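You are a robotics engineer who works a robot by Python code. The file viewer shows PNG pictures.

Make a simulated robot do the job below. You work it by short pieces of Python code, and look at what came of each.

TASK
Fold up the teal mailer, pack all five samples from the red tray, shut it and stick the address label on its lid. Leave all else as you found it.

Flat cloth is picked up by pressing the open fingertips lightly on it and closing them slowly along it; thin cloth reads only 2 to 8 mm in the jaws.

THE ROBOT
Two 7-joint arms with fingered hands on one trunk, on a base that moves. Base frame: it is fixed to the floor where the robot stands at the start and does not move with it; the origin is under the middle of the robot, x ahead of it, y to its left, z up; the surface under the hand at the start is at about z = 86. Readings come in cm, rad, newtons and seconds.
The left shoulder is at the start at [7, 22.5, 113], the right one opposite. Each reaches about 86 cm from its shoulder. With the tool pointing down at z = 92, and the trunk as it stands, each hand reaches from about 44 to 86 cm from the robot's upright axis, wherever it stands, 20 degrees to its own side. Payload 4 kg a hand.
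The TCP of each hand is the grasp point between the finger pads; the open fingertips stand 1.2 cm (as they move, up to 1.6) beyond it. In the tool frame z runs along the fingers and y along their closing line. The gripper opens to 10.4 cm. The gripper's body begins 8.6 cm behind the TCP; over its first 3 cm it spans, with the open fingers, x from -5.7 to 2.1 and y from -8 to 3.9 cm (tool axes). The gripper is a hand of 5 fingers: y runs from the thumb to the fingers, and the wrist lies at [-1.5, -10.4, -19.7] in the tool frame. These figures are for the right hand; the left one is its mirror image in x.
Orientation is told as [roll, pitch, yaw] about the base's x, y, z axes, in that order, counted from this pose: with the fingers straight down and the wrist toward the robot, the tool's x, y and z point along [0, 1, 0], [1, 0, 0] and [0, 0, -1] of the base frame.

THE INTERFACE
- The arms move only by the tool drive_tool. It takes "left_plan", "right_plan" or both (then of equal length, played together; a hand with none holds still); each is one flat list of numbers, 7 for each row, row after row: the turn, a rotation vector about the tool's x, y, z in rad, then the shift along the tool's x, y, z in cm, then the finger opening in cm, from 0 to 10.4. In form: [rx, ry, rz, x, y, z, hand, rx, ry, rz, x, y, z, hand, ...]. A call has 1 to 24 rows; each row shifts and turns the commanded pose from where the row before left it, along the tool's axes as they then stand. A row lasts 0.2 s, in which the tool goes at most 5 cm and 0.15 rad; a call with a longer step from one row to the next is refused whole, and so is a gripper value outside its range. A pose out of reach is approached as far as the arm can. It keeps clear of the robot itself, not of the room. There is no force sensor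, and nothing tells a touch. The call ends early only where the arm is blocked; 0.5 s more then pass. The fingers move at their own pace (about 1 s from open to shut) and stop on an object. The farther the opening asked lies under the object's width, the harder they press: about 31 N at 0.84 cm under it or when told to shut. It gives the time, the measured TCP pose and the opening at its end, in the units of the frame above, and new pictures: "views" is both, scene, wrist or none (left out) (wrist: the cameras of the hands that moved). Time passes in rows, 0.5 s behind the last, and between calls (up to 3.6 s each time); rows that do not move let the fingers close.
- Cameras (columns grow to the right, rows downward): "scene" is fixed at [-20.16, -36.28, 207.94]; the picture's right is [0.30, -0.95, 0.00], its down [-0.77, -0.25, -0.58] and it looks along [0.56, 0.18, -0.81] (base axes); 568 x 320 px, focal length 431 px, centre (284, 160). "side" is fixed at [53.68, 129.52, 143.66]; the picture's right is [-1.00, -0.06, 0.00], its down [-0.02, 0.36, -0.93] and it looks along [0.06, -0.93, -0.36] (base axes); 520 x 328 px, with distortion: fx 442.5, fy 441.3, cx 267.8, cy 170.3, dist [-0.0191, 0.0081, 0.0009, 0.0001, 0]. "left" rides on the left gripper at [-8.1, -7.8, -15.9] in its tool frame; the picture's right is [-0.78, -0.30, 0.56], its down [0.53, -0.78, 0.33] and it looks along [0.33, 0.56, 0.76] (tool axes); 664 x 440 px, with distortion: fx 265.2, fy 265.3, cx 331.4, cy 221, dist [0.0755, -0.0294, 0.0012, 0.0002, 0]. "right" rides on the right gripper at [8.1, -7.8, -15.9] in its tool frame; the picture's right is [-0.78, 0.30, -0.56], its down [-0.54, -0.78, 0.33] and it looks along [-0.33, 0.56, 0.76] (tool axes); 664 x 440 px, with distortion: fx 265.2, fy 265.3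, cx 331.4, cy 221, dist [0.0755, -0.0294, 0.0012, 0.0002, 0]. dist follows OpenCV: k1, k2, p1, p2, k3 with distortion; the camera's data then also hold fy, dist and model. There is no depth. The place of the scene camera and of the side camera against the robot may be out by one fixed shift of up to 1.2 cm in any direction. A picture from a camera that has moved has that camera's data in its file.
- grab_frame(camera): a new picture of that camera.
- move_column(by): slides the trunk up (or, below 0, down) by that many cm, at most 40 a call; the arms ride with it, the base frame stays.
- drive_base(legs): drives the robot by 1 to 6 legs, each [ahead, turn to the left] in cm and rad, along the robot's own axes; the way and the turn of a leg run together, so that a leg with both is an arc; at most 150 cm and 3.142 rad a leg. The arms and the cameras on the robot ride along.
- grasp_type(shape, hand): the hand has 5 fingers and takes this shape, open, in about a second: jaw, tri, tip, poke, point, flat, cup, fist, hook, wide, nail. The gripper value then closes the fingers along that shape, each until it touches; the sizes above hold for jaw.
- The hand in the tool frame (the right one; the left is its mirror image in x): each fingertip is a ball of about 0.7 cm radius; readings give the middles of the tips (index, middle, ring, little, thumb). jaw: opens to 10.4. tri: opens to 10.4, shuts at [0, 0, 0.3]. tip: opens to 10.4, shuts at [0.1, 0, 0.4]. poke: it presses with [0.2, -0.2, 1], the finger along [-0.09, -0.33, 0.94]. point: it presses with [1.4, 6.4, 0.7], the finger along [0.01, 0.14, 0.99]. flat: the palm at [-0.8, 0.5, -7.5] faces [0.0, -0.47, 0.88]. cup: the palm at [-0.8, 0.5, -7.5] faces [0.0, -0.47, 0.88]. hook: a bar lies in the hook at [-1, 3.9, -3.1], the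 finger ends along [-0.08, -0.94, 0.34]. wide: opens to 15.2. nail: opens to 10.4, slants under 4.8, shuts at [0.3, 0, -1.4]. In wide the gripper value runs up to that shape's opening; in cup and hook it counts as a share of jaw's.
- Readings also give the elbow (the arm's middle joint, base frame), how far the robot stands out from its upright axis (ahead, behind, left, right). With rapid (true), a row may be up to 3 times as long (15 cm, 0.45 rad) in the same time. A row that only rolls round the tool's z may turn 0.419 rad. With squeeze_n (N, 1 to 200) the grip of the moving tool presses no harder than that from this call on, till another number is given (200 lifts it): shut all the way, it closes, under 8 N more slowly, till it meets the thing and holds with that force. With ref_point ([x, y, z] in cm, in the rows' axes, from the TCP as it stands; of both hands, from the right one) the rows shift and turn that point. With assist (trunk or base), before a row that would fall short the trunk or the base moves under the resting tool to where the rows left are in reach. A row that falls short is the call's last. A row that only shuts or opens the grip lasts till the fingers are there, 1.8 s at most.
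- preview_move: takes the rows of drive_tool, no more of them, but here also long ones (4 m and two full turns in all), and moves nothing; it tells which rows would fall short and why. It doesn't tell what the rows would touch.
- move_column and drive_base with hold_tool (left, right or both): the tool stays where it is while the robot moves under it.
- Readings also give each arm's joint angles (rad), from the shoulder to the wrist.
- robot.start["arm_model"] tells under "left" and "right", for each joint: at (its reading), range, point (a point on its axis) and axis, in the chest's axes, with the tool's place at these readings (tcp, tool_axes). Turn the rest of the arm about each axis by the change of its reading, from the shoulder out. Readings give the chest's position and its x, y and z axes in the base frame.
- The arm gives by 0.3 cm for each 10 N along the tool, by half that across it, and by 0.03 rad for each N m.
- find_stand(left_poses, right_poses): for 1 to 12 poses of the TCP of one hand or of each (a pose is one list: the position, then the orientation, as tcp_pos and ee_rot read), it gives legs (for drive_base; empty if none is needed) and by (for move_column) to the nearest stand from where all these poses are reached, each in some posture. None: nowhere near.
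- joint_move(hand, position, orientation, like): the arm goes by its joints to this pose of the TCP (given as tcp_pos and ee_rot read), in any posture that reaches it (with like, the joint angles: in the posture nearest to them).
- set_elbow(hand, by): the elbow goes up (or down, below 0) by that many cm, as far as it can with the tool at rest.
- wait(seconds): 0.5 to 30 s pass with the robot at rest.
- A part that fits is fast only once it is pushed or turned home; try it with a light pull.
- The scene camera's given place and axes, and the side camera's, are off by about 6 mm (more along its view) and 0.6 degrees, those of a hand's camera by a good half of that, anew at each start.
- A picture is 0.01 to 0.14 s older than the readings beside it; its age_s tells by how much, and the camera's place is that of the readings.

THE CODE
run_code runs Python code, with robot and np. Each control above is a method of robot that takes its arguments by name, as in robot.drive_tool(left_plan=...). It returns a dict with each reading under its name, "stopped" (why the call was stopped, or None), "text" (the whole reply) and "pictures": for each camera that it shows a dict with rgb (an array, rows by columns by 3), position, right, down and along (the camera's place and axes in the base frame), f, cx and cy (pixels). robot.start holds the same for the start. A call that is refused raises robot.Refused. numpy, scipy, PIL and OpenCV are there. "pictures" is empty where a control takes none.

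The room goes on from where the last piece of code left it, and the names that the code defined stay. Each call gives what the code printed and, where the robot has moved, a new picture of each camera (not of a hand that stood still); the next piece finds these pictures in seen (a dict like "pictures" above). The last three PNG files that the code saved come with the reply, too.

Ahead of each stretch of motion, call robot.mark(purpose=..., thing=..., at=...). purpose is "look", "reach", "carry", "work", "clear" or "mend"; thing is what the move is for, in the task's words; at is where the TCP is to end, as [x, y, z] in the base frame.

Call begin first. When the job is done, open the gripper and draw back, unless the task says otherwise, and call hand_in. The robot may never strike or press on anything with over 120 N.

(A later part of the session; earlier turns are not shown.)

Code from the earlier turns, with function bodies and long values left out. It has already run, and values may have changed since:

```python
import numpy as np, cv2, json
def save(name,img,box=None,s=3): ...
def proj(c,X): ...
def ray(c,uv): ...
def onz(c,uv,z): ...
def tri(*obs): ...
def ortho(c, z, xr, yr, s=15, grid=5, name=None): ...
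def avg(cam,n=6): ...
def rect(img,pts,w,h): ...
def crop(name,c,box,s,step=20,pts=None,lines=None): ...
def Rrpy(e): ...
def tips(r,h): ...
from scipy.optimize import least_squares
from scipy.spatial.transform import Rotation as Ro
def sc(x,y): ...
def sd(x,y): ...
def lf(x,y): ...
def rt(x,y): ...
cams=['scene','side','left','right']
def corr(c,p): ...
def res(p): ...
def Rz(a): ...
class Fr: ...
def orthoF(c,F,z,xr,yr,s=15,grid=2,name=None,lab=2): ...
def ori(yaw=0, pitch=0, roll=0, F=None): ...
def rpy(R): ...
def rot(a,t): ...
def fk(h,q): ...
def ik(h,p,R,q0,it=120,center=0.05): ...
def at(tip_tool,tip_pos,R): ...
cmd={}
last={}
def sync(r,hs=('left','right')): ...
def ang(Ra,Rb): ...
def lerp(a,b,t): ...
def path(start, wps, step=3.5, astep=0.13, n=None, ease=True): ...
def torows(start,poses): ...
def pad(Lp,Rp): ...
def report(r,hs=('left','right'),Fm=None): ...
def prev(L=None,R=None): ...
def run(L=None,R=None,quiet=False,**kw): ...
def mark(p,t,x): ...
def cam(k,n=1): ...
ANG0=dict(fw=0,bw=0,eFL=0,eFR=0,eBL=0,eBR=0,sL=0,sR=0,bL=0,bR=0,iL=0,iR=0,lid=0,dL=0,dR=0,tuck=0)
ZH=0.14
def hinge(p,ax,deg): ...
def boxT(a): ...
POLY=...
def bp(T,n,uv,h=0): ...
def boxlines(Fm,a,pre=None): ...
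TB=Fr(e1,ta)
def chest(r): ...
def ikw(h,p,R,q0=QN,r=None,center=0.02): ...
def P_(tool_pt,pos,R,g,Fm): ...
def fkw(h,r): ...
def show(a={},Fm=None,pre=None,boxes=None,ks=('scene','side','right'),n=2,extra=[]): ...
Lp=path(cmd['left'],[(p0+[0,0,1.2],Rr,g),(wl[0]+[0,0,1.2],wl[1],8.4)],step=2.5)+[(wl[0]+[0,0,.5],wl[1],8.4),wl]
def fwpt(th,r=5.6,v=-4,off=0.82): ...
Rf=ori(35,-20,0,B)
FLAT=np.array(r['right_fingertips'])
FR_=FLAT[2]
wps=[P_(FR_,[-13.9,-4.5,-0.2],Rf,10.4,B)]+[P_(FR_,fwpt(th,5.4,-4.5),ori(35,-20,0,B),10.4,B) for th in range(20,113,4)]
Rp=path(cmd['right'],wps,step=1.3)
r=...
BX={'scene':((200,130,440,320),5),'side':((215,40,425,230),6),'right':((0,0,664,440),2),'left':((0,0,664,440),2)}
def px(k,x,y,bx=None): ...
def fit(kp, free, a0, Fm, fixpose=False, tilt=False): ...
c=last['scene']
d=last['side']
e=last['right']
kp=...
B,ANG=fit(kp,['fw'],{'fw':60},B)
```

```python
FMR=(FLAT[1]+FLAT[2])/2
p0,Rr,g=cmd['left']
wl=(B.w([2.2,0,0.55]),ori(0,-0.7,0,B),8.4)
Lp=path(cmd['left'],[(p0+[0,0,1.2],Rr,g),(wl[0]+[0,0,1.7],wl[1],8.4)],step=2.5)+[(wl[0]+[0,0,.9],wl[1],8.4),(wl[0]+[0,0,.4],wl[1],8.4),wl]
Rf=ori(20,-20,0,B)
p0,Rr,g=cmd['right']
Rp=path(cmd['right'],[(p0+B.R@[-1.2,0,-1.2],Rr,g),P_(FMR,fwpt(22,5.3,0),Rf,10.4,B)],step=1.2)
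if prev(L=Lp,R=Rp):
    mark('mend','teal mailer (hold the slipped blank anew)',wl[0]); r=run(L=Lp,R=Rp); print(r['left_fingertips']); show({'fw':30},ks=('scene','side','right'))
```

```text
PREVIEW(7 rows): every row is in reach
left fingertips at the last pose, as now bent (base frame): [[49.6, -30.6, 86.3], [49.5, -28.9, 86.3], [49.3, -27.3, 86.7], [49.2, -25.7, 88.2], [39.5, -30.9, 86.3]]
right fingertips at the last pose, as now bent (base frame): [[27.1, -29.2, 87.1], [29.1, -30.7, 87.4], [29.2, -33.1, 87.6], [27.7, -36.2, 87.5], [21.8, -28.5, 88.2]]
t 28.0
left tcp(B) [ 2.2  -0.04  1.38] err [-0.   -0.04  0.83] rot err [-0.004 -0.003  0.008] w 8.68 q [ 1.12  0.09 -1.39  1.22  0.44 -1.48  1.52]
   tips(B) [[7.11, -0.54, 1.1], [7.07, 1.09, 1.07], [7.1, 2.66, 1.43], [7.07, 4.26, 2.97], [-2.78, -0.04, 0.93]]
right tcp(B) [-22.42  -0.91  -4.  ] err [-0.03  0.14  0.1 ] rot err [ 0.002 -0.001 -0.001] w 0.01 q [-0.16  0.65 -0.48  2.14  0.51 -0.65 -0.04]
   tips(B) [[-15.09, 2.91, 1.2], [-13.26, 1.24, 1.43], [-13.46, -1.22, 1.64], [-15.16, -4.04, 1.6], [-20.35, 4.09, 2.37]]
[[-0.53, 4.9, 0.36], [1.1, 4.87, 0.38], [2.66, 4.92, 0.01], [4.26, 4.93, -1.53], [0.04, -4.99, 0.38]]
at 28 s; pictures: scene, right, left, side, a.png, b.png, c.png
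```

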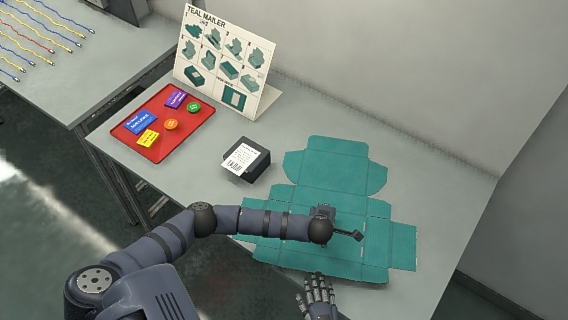

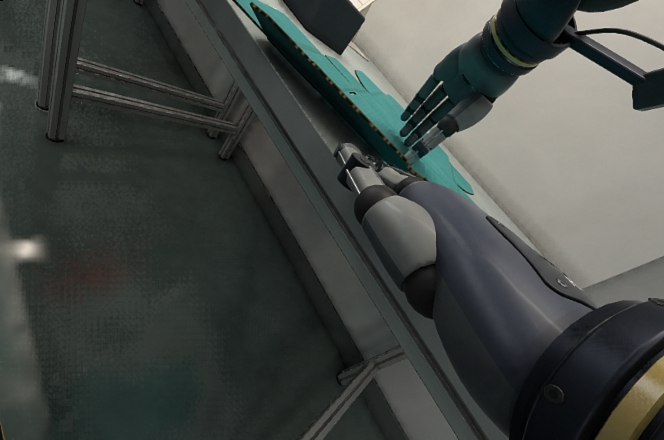

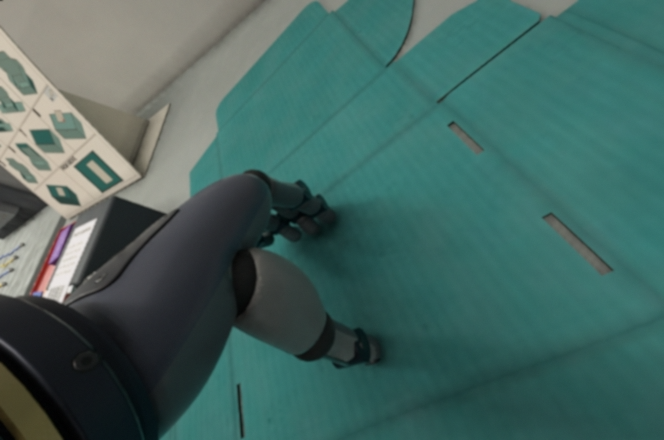

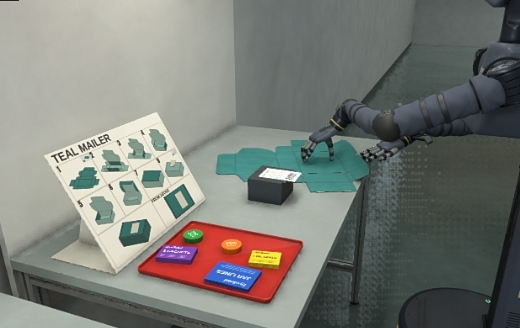

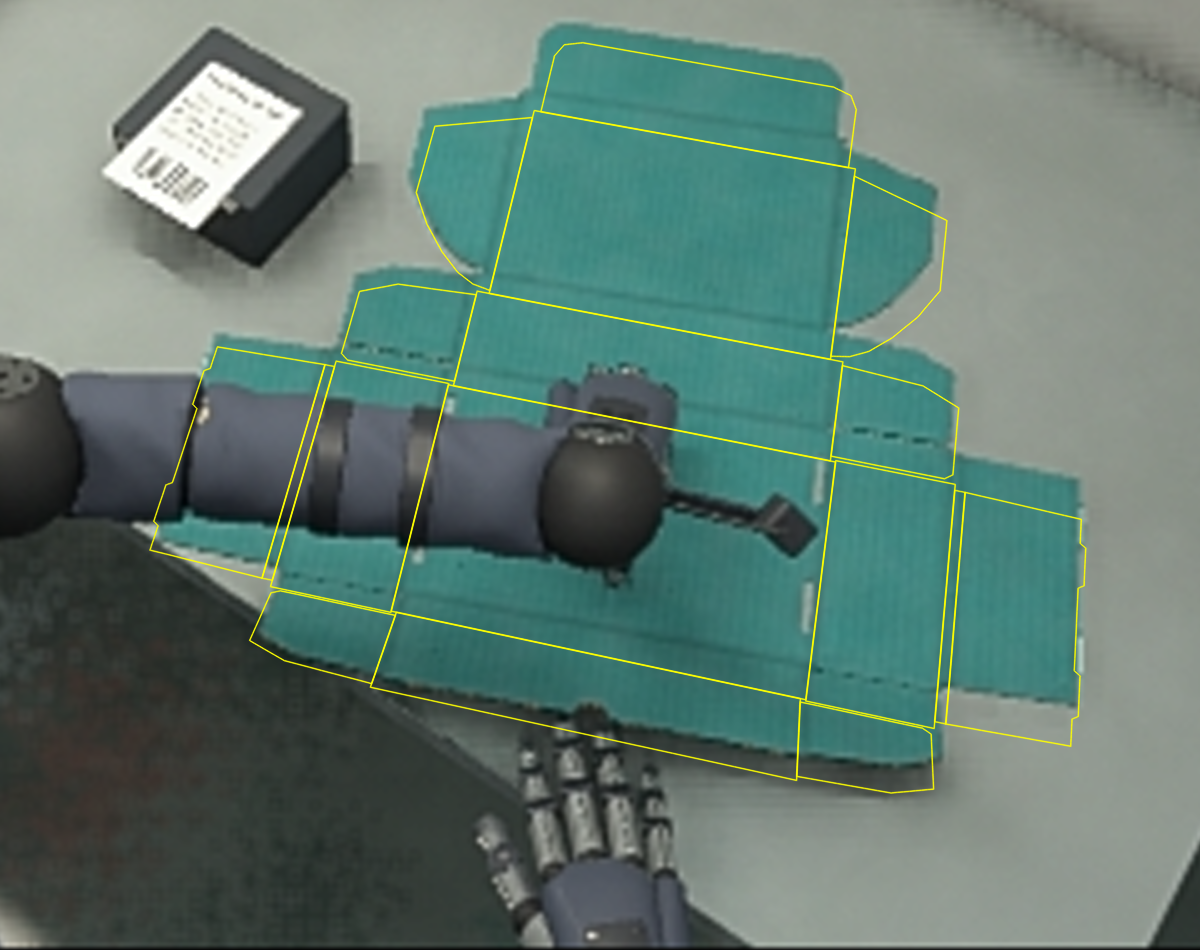

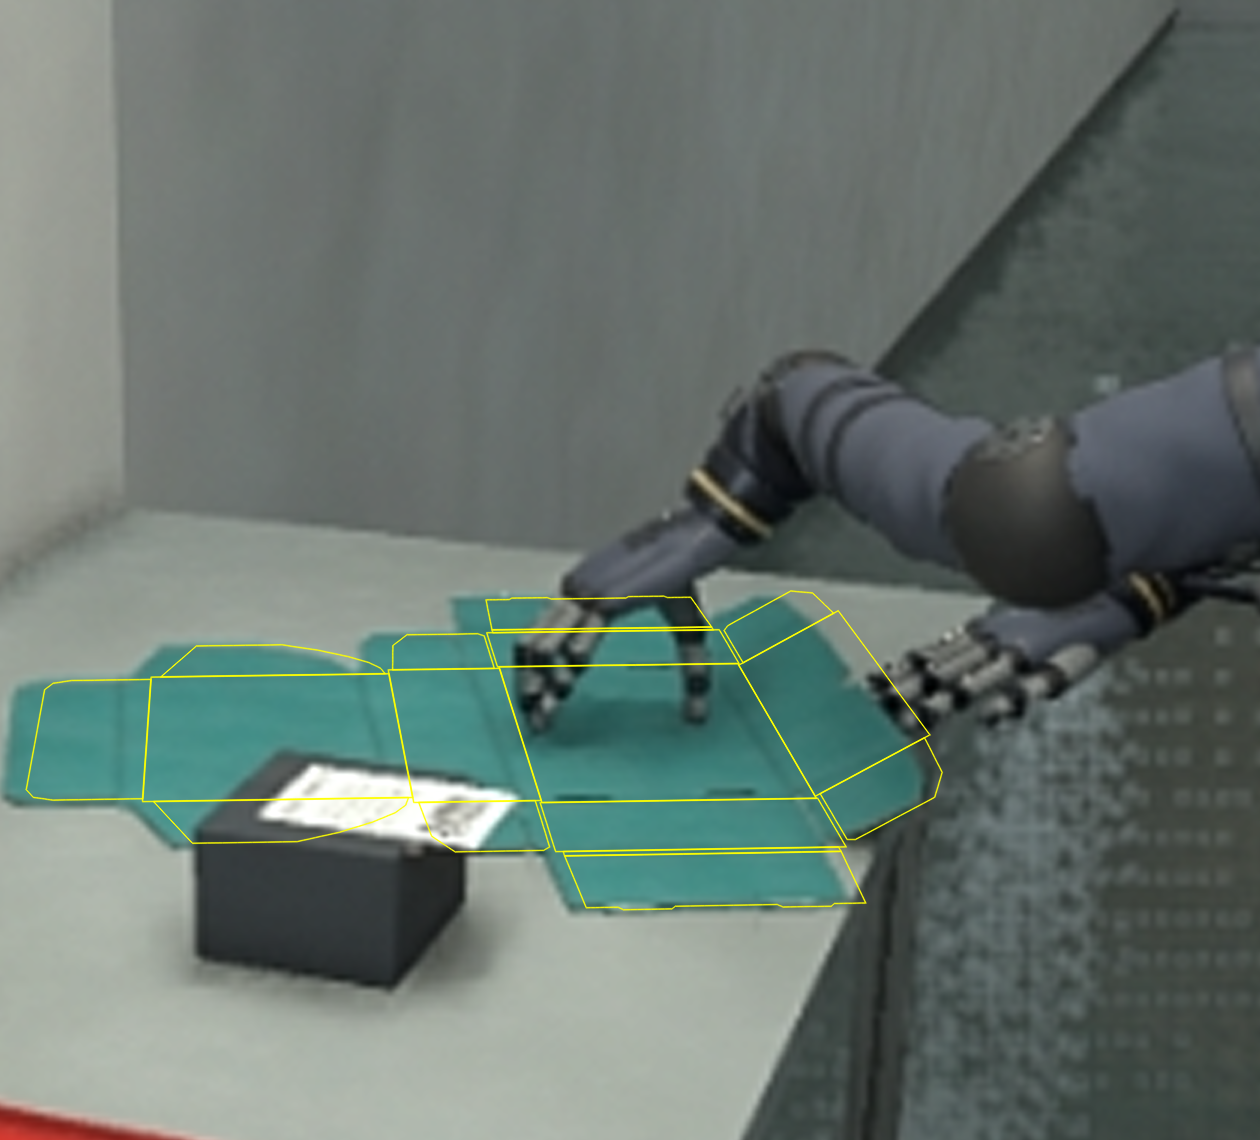

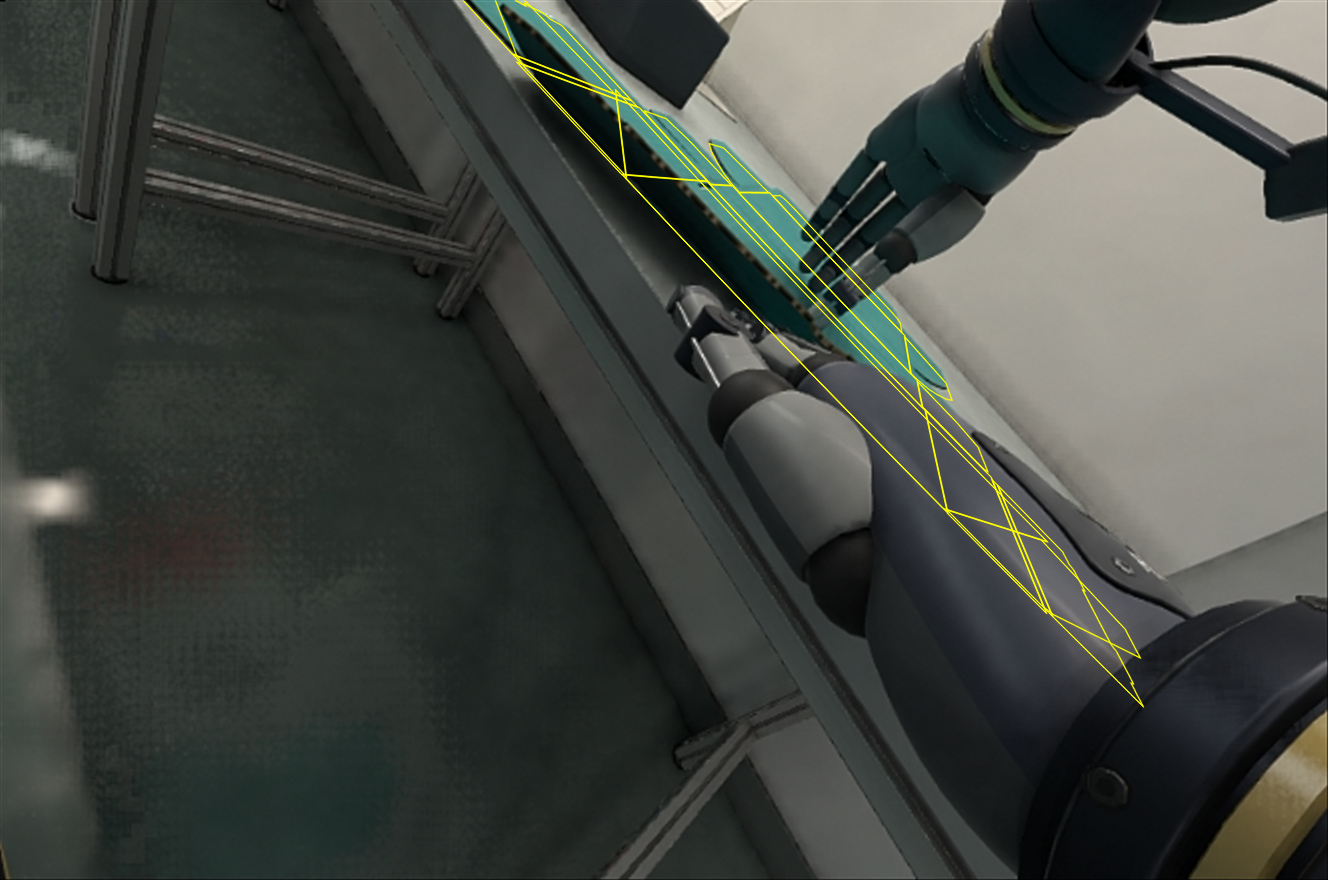

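```python
from scipy.ndimage import map_coordinates
def caps(r):
    out=[]; ca=np.array(r['chest axes']).T; cp=np.array(r['chest position'])
    for h,s in (('left',-1),('right',1)):
        p=np.array(r[h+'_tcp_pos']); R=Rrpy(r[h+'_ee_rot']); W=lambda x:p+R@np.array([s*x[0],x[1],x[2]])
        pts=fk(h,np.array(r[h+'_joint angles']))[2]; pts=cp+pts@Rz(r['robot x, y, heading'][2]).T
        out+=[(pts[1],pts[3],6.5),(pts[3],pts[5],5.5),(pts[5],W([-1.5,-5,-12.5]),4.8),(W([8.1,-8.3,-16.5]),W([-1.5,-8,-16]),1.8),(W([8.3,-8.3,-16.7]),W([8.3,-8.3,-16.7]),3)]
        T5=tips(r,h)
        for i,x in enumerate([1.0,-0.9,-2.7,-4.4]):
            k=W([x,2.8,-7.3]); out+=[(W([x*.6-.6,-5,-11.5]),k,2.2),(k,(k+T5[i])/2+R@[0,1,0],1.5),((k+T5[i])/2+R@[0,1,0],T5[i],1.4)]
        out+=[(W([1,-3,-9]),T5[4],2.0)]
    return out
def occluded(c,X,cs):
    o=c['position']; D=X-o; occ=np.zeros(len(X),bool)
    for a,b,rad in cs:
        for q in np.linspace(a,b,max(1,int(np.linalg.norm(b-a)/rad*2)+1)):
            if np.linalg.norm(q-o)<rad+2.5: continue
            t=np.clip(((q-o)@D.T)/(D*D).sum(1),0,1.25); occ|=np.linalg.norm(o+D*t[:,None]-q,axis=1)<rad
    return occ
def poseT(p):  # x,y,yaw,dz,pitch,roll
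    T=np.eye(4); T[:3,:3]=Ro.from_euler('ZYX',[p[2],p[4],p[5]]).as_matrix(); T[:3,3]=[p[0],p[1],86+p[3]]; return T
SM=[]
for n,pl in POLY.items():
    for a_,b_ in zip(pl,pl[1:]+pl[:1]):
        a_=np.array(a_);b_=np.array(b_);l=np.linalg.norm(b_-a_)
        if l<1.0: continue
        k=max(1,int(l/1.2))
        for t in (np.arange(k)+.5)/k: SM.append((n,a_+(b_-a_)*t,(b_-a_)/l))
SN=np.array([s[0] for s in SM]); SP=np.array([[*s[1],ZH,1] for s in SM]); SD=np.array([[*s[2],0,0] for s in SM])
def smp(pose,a,dirs=False):
    T=boxT(a); P=poseT(pose); X=np.zeros((len(SM),3)); Dd=X.copy()
    for n in POLY:
        m=SN==n; X[m]=(SP[m]@(P@T[n]).T)[:,:3]; Dd[m]=(SD[m]@(P@T[n]).T)[:,:3]
    return (X,Dd) if dirs else X
def polysW(pose,a):
    T=boxT(a); P=poseT(pose); return [np.array([(P@T[n]@[u,v,ZH,1])[:3] for u,v in pl+pl[:1]]) for n,pl in POLY.items()]
def autofit(cs_,pose,a,free,pfree=(0,1,2),rad=(12,8,5,3,2),r=None,verbose=True):
    pose=np.array(pose,float); a={**ANG0,**a}; K=caps(r or last['r']); pfree=list(pfree)
    for D in rad:
        X,Dd=smp(pose,a,True); M=[]
        for c in cs_:
            H,W=c['rgb'].shape[:2]; sil=np.zeros((H*2,W*2),np.uint8)
            for L in polysW(pose,a):
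                Q=np.concatenate([np.linspace(L[i],L[i+1],4) for i in range(len(L)-1)]); u=proj(c,Q)
                if (np.abs(u)<3000).all(): cv2.fillPoly(sil,[(u*16).astype(np.int32)],1,8,3)
            sil=cv2.morphologyEx(sil,cv2.MORPH_CLOSE,np.ones((5,5),np.uint8))
            u=proj(c,X); t=proj(c,X+Dd*.2)-u; t/=np.linalg.norm(t,axis=1)[:,None]+1e-9; nn=np.stack([t[:,1],-t[:,0]],1)
            g=lambda im,q,o=1:map_coordinates(im,[q[...,1],q[...,0]],order=o,mode='nearest')
            s1=g(sil,(u+nn*2)*2,0); s2=g(sil,(u-nn*2)*2,0); nn[s1>s2]*=-1
            ok=(s1!=s2)&(u[:,0]>4)&(u[:,1]>4)&(u[:,0]<W-4)&(u[:,1]<H-4)&~occluded(c,X,K)
            im=c['rgb'].astype(float); sc_=cv2.GaussianBlur((im[...,1]-im[...,0])/(im[...,1]+im[...,0]+10),(0,0),0.5)
            Dk=D*(1 if c['f']>300 else 2); ds=np.arange(-Dk,Dk+.01,.25); prof=g(sc_,u[:,None]+nn[:,None]*ds[None,:,None]); th=0.17 if c['f']<300 else 0.19
            for i in np.where(ok)[0]:
                j=np.where((prof[i,:-1]>th)&(prof[i,1:]<=th))[0]
                if len(j): j=j[np.argmin(np.abs(ds[j]))]; M.append((c,i,u[i]+nn[i]*(ds[j]+.12),nn[i]))
        G=[(c,np.array([m[1] for m in M if m[0] is c],int),np.array([m[2] for m in M if m[0] is c]),np.array([m[3] for m in M if m[0] is c])) for c in cs_]; G=[g for g in G if len(g[1])]
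        x0=np.r_[pose[pfree],[a[k] for k in free]]; wt=np.r_[[(.3,.3,10,.3,10,10)[i] for i in pfree],[.02]*len(free)]
        def un(x):
            p=pose.copy(); p[pfree]=x[:len(pfree)]; return p,{**a,**dict(zip(free,x[len(pfree):]))}
        def res(x):
            X=smp(*un(x)); return np.concatenate([(((proj(c,X[i])-q)*n_).sum(1)+0.08*c['f']/np.linalg.norm(X[i]-c['position'],axis=1))*(1 if c['f']>300 else .4) for c,i,q,n_ in G]+[(x-x0)*wt])
        s=least_squares(res,x0,loss='cauchy',f_scale=max(.5,D/4)); pose,a=un(s.x)
    sd_=np.sqrt(np.diag(np.linalg.inv(s.jac.T@s.jac)))*0.7
    if verbose: print('pose',pose.round(2),'yaw %.1f'%np.degrees(pose[2]),'TB',TB.l([*pose[:2],86]).round(2),{k:'%.1f+-%.1f'%(a[k],e) for k,e in zip(free,sd_[len(pfree):])},'n',[len(g[1]) for g in G],'med',np.median(np.abs(s.fun)).round(2))
    return pose,a
def look(pose,a,free,pfree=(0,1,2),ks=('scene','side','right'),use=('scene','side','left','right'),rad=(12,8,5,3,2),boxes=None,grab=True):
    global POSE,ANG,B
    if grab:
        for k in cams: last[k]=cam(k,2)
    POSE,ANG=autofit([last[k] for k in use],pose,a,free,pfree,rad) if (free or pfree) else (np.array(pose,float),{**ANG0,**a})
    B=Fr([POSE[0],POSE[1],86],POSE[2]); bx={**BX,**(boxes or {})}
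    for nm,k in zip('abc',ks): crop(nm+'.png',last[k],*bx[k],step=0,lines=polysW(POSE,ANG))
def P6(Fm): return np.array([Fm.o[0],Fm.o[1],Fm.a,0,0,0])
look(P6(B)+[1.8,0,0.03,0,0,0],{'fw':30},['fw'],ks=('scene','right')); report(last['r'])
```

```text
pose [ 44.1  -30.39   0.13   0.     0.     0.  ] yaw 7.4 TB [ 18.53 -17.43   0.  ] {'fw': '23.9+-0.9'} n [143, 122, 40, 87] med 0.45
left tcp(B) [ 0.48 -0.11  1.38] err [-0.   -0.04  0.83] rot err [-0.004 -0.003  0.008] w 8.68 q [ 1.12  0.09 -1.39  1.22  0.44 -1.48  1.52]
   tips(B) [[5.37, -0.77, 1.1], [5.39, 0.86, 1.07], [5.47, 2.42, 1.43], [5.5, 4.02, 2.97], [-4.5, 0.07, 0.93]]
right tcp(B) [-24.15  -0.11  -4.  ] err [-0.03  0.14  0.1 ] rot err [ 0.002 -0.001 -0.001] w 0.01 q [-0.16  0.65 -0.48  2.14  0.51 -0.65 -0.04]
   tips(B) [[-16.69, 3.45, 1.2], [-14.92, 1.71, 1.43], [-15.21, -0.74, 1.64], [-17.01, -3.5, 1.6], [-21.9, 4.81, 2.37]]
at 28 s; pictures: a.png, b.png
```

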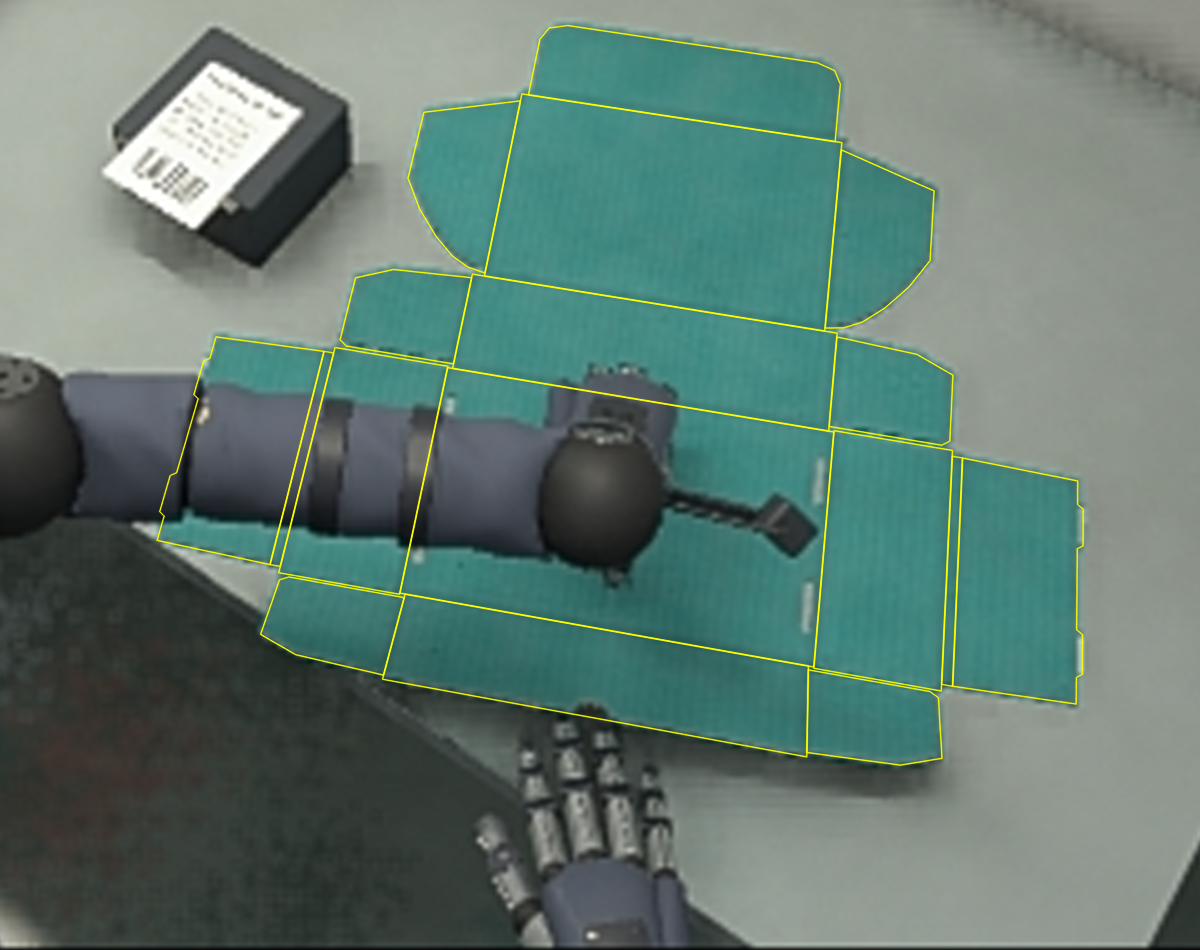

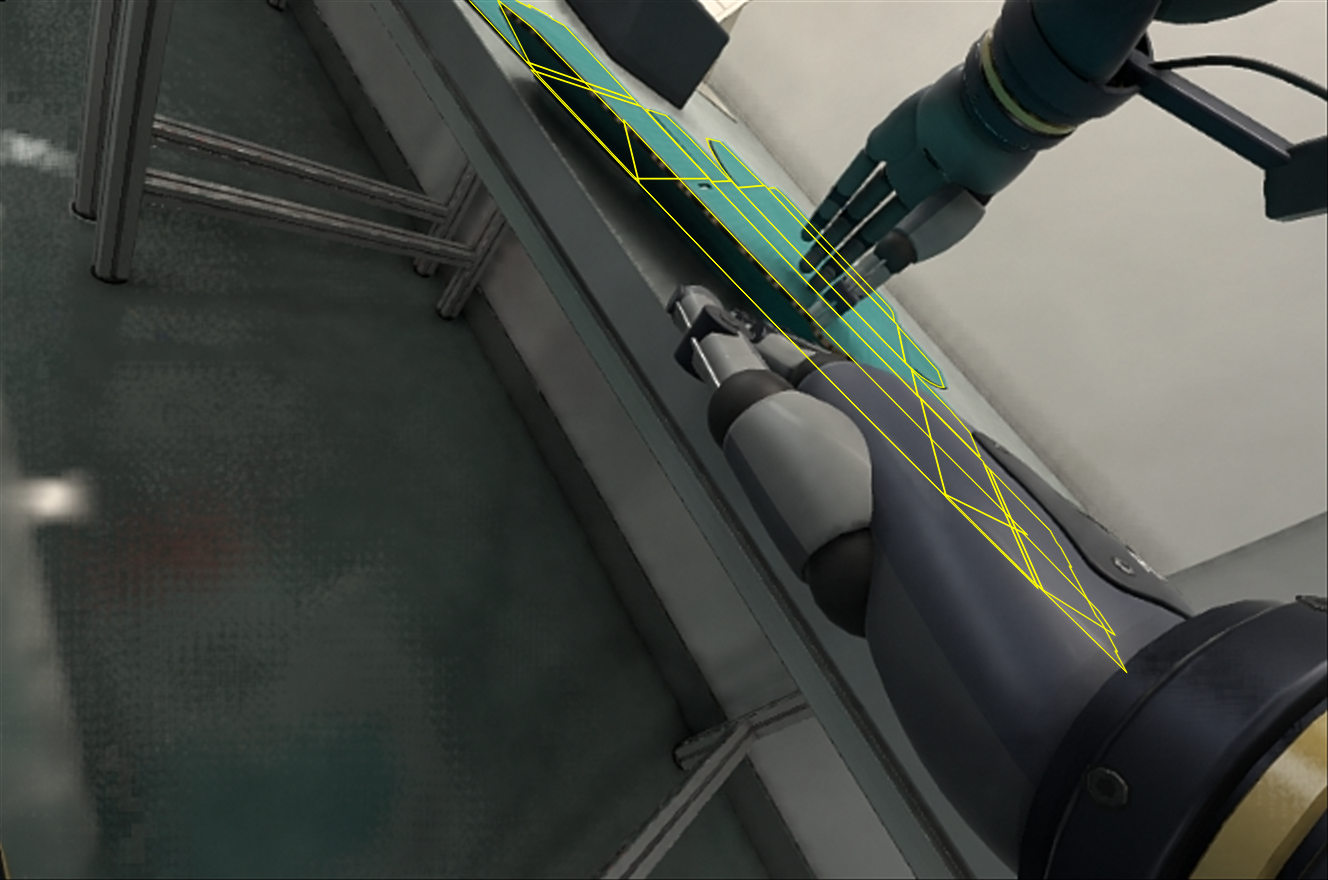

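```python
p0,Rr,g=cmd['left']
wl=(B.w([3.2,0,0.55]),ori(0,-0.3,0,B),6.6)
Lp=[(p0+[0,0,1.4],Rr,g),((p0+wl[0])/2+[0,0,1.7],wl[1],7.2),(wl[0]+[0,0,1.5],wl[1],6.6),(wl[0]+[0,0,.9],wl[1],6.6),(wl[0]+[0,0,.4],wl[1],6.6),wl]
mark('mend','teal mailer (hold the slipped blank anew)',wl[0]); r=run(L=Lp)
Rf=ori(20,-20,0,B)
wps=[P_(FMR,fwpt(th,5.4,0),ori(20,-20+max(0,th-90)*.4,0,B),10.4,B) for th in range(22,123,4)]
Rp=path(cmd['right'],wps,step=1.1)
if prev(R=Rp):
    mark('work','teal mailer (fold the front wall up)',Rp[-1][0]); r=run(R=Rp); report(r,['left']); look(POSE,{'fw':122},['fw'])
```

```text
t 29.7
left tcp(B) [ 3.23 -0.06  1.49] err [ 0.03 -0.06  0.94] rot err [-0.003 -0.005  0.001] w 6.48 q [ 1.13  0.06 -1.36  1.1   0.45 -1.43  1.47]
   tips(B) [[7.2, -0.7, 1.13], [7.06, 1.06, 1.17], [7.29, 2.7, 1.53], [7.48, 4.21, 2.82], [-0.99, -0.04, 1.19]]
PREVIEW(12 rows): every row is in reach
right fingertips at the last pose, as now bent (base frame): [[35.9, -28.7, 91.0], [38.1, -30.0, 91.0], [38.4, -32.4, 91.4], [37.1, -35.5, 92.0], [31.1, -28.0, 93.1]]
t 32.6
right tcp(B) [-15.95  -1.38   1.98] err [-0.01  0.    0.2 ] rot err [-0.    -0.01   0.008] w 0.01 q [ 0.35  0.54 -0.61  2.02  0.66 -1.16  0.03]
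   tips(B) [[-8.06, 2.82, 5.33], [-5.77, 1.28, 5.79], [-5.86, -1.12, 5.97], [-7.54, -4.05, 6.24], [-12.73, 4.11, 7.4]]
left tcp(B) [ 3.17 -0.15  1.56] err [-0.03 -0.15  1.01] rot err [-0.007 -0.003  0.002] w 6.3 q [ 1.13  0.06 -1.35  1.1   0.45 -1.43  1.47]
   tips(B) [[6.85, -0.75, 1.21], [7.15, 0.92, 1.09], [7.22, 2.61, 1.58], [7.42, 4.13, 2.86], [-0.71, -0.12, 1.14]]
pose [ 44.31 -30.45   0.12   0.     0.     0.  ] yaw 6.9 TB [ 18.75 -17.42   0.  ] {'fw': '121.2+-0.6'} n [147, 183, 27, 73] med 0.39
at 33 s; pictures: scene, right, left, side, a.png, b.png, c.png
```

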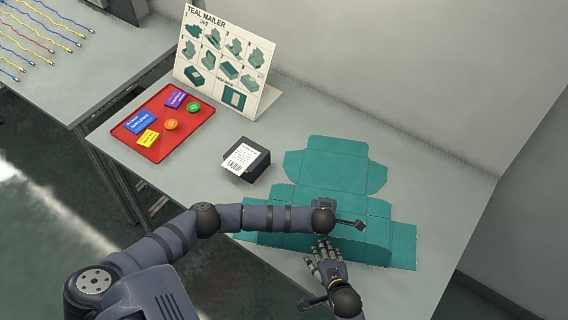

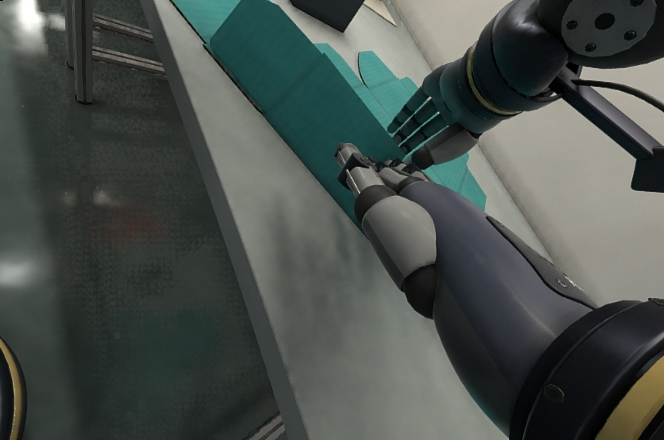

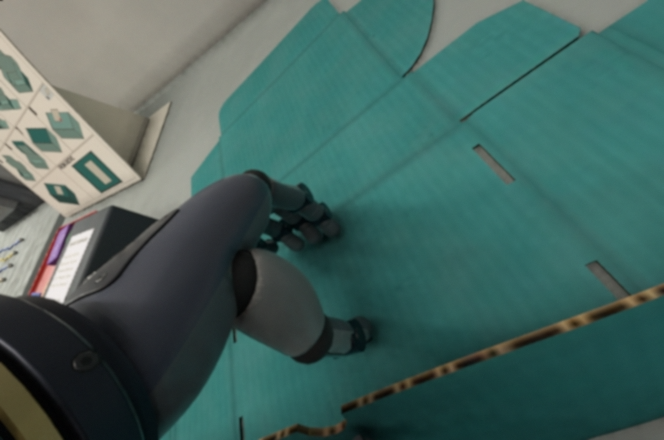

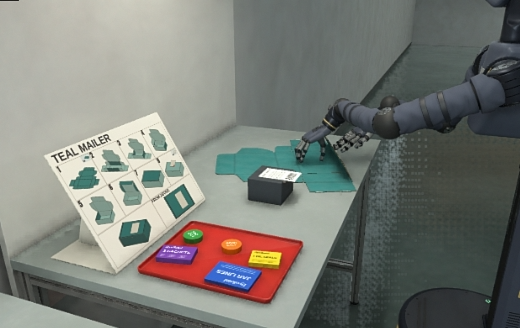

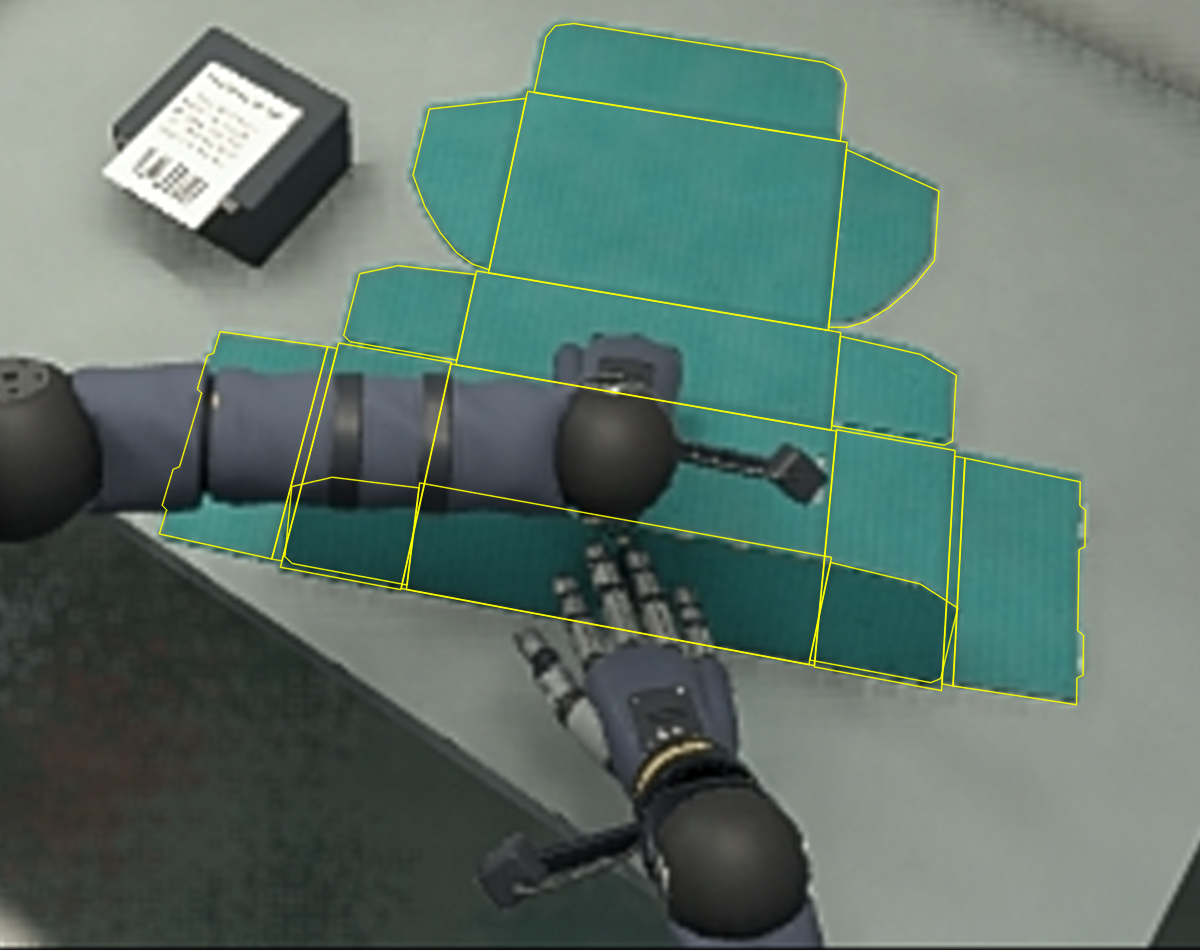

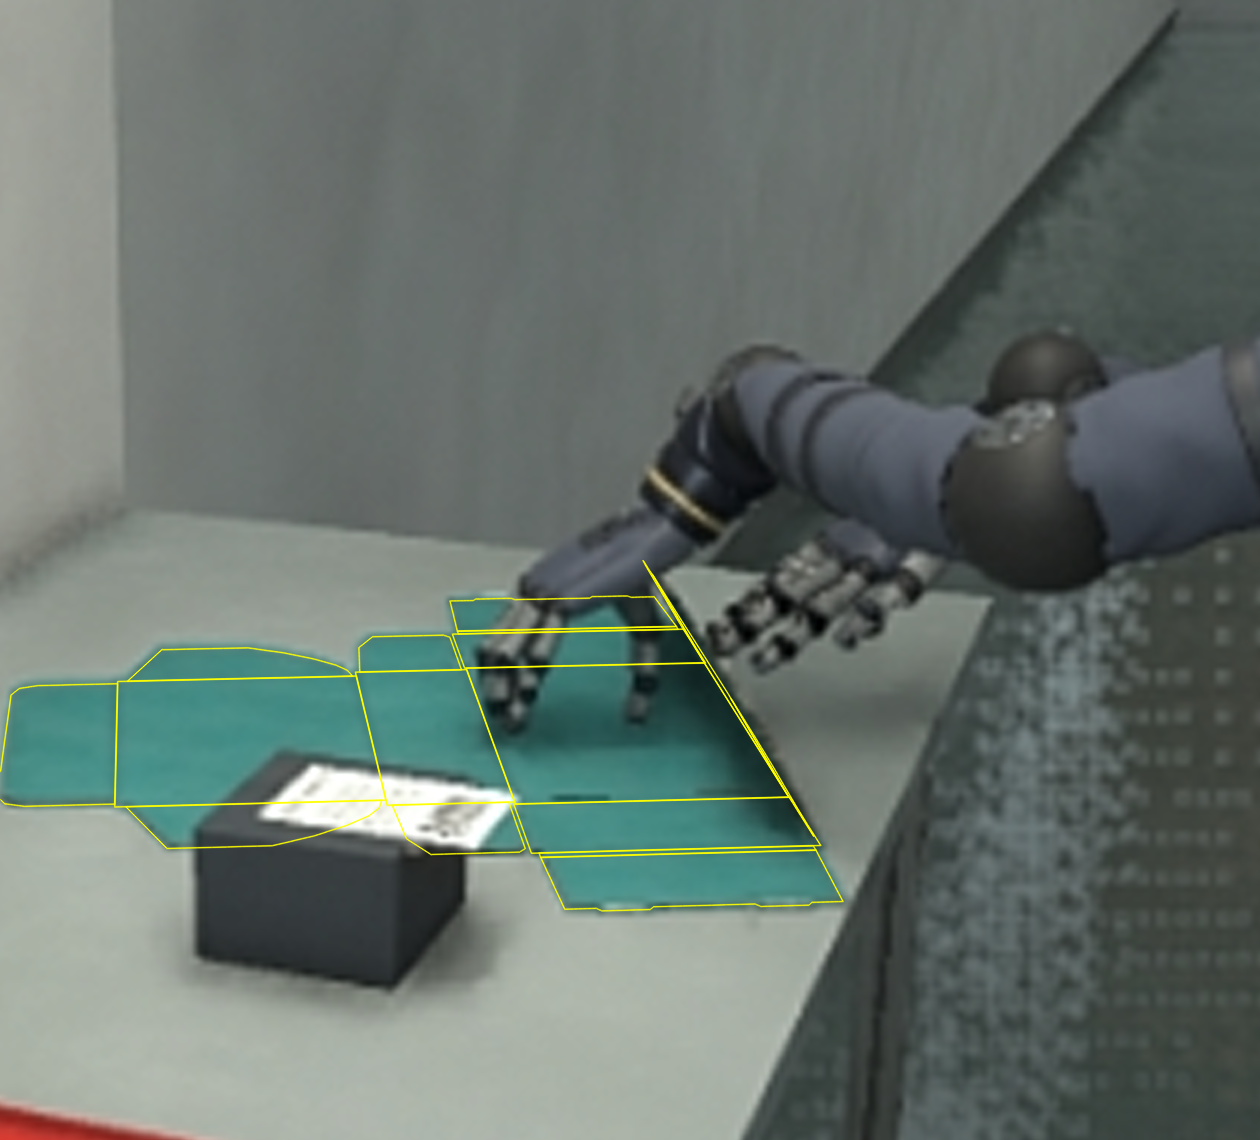

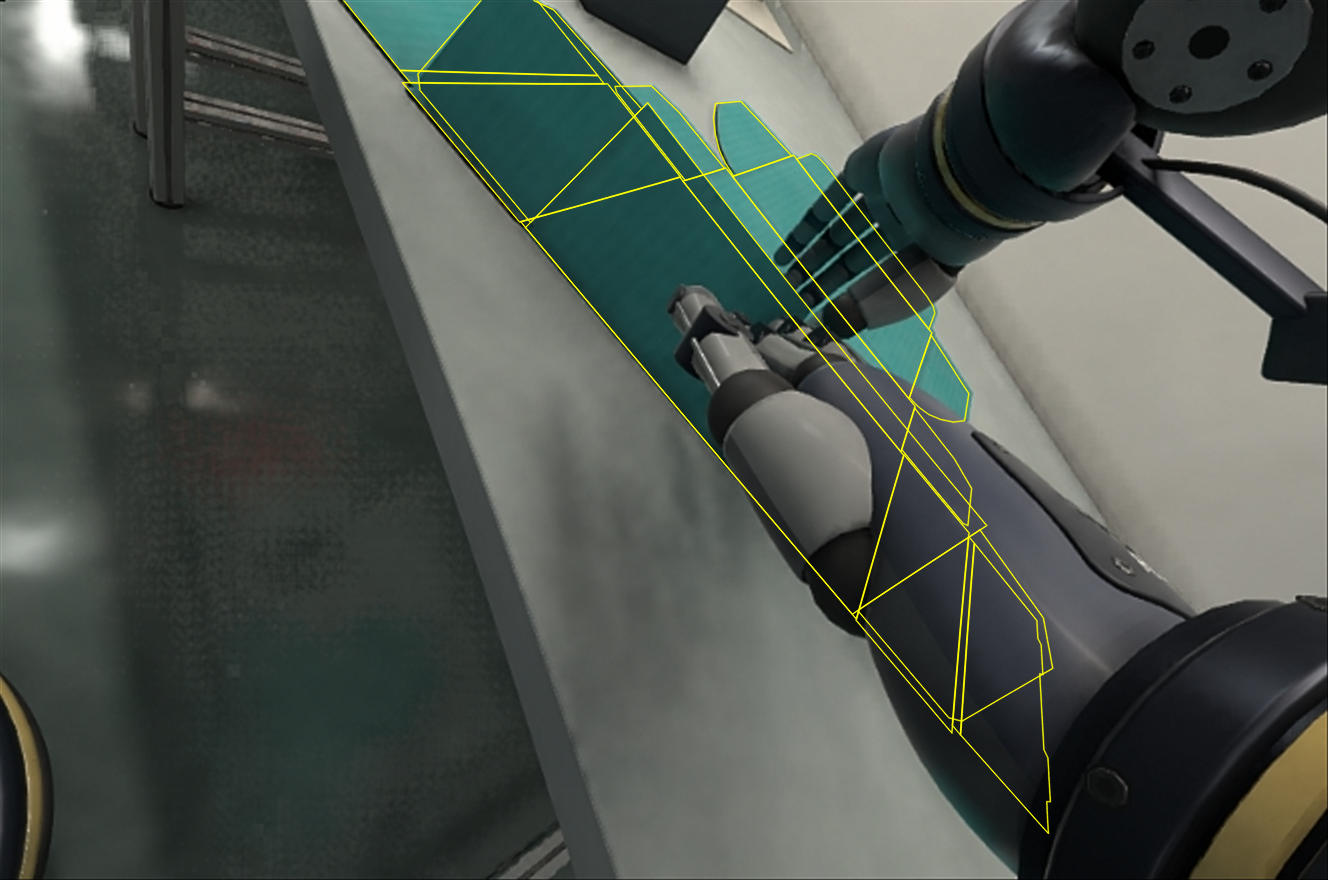

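```python
Rp=path(cmd['right'],[P_(FMR,[-11.8,0,5.0],ori(20,-10,0,B),10.4,B)],step=1.6)
mark('clear','teal mailer (front wall)',Rp[-1][0]); r=run(R=Rp); look(POSE,{'fw':88},['fw'])
```

```text
t 34.2
right tcp(B) [-21.52  -1.32   1.26] err [0.05 0.   0.11] rot err [-0.003 -0.003  0.   ] w 0.01 q [ 0.16  0.65 -0.55  2.19  0.61 -1.06  0.07]
   tips(B) [[-13.54, 2.74, 5.01], [-12.09, 0.97, 4.17], [-11.8, -1.23, 5.3], [-13.43, -4.21, 5.82], [-18.47, 4.07, 6.88]]
pose [ 44.31 -30.56   0.13   0.     0.     0.  ] yaw 7.3 TB [ 18.78 -17.53   0.  ] {'fw': '64.6+-0.4'} n [225, 121, 48, 74] med 0.3
at 34 s; pictures: scene, right, side, a.png, b.png, c.png
```

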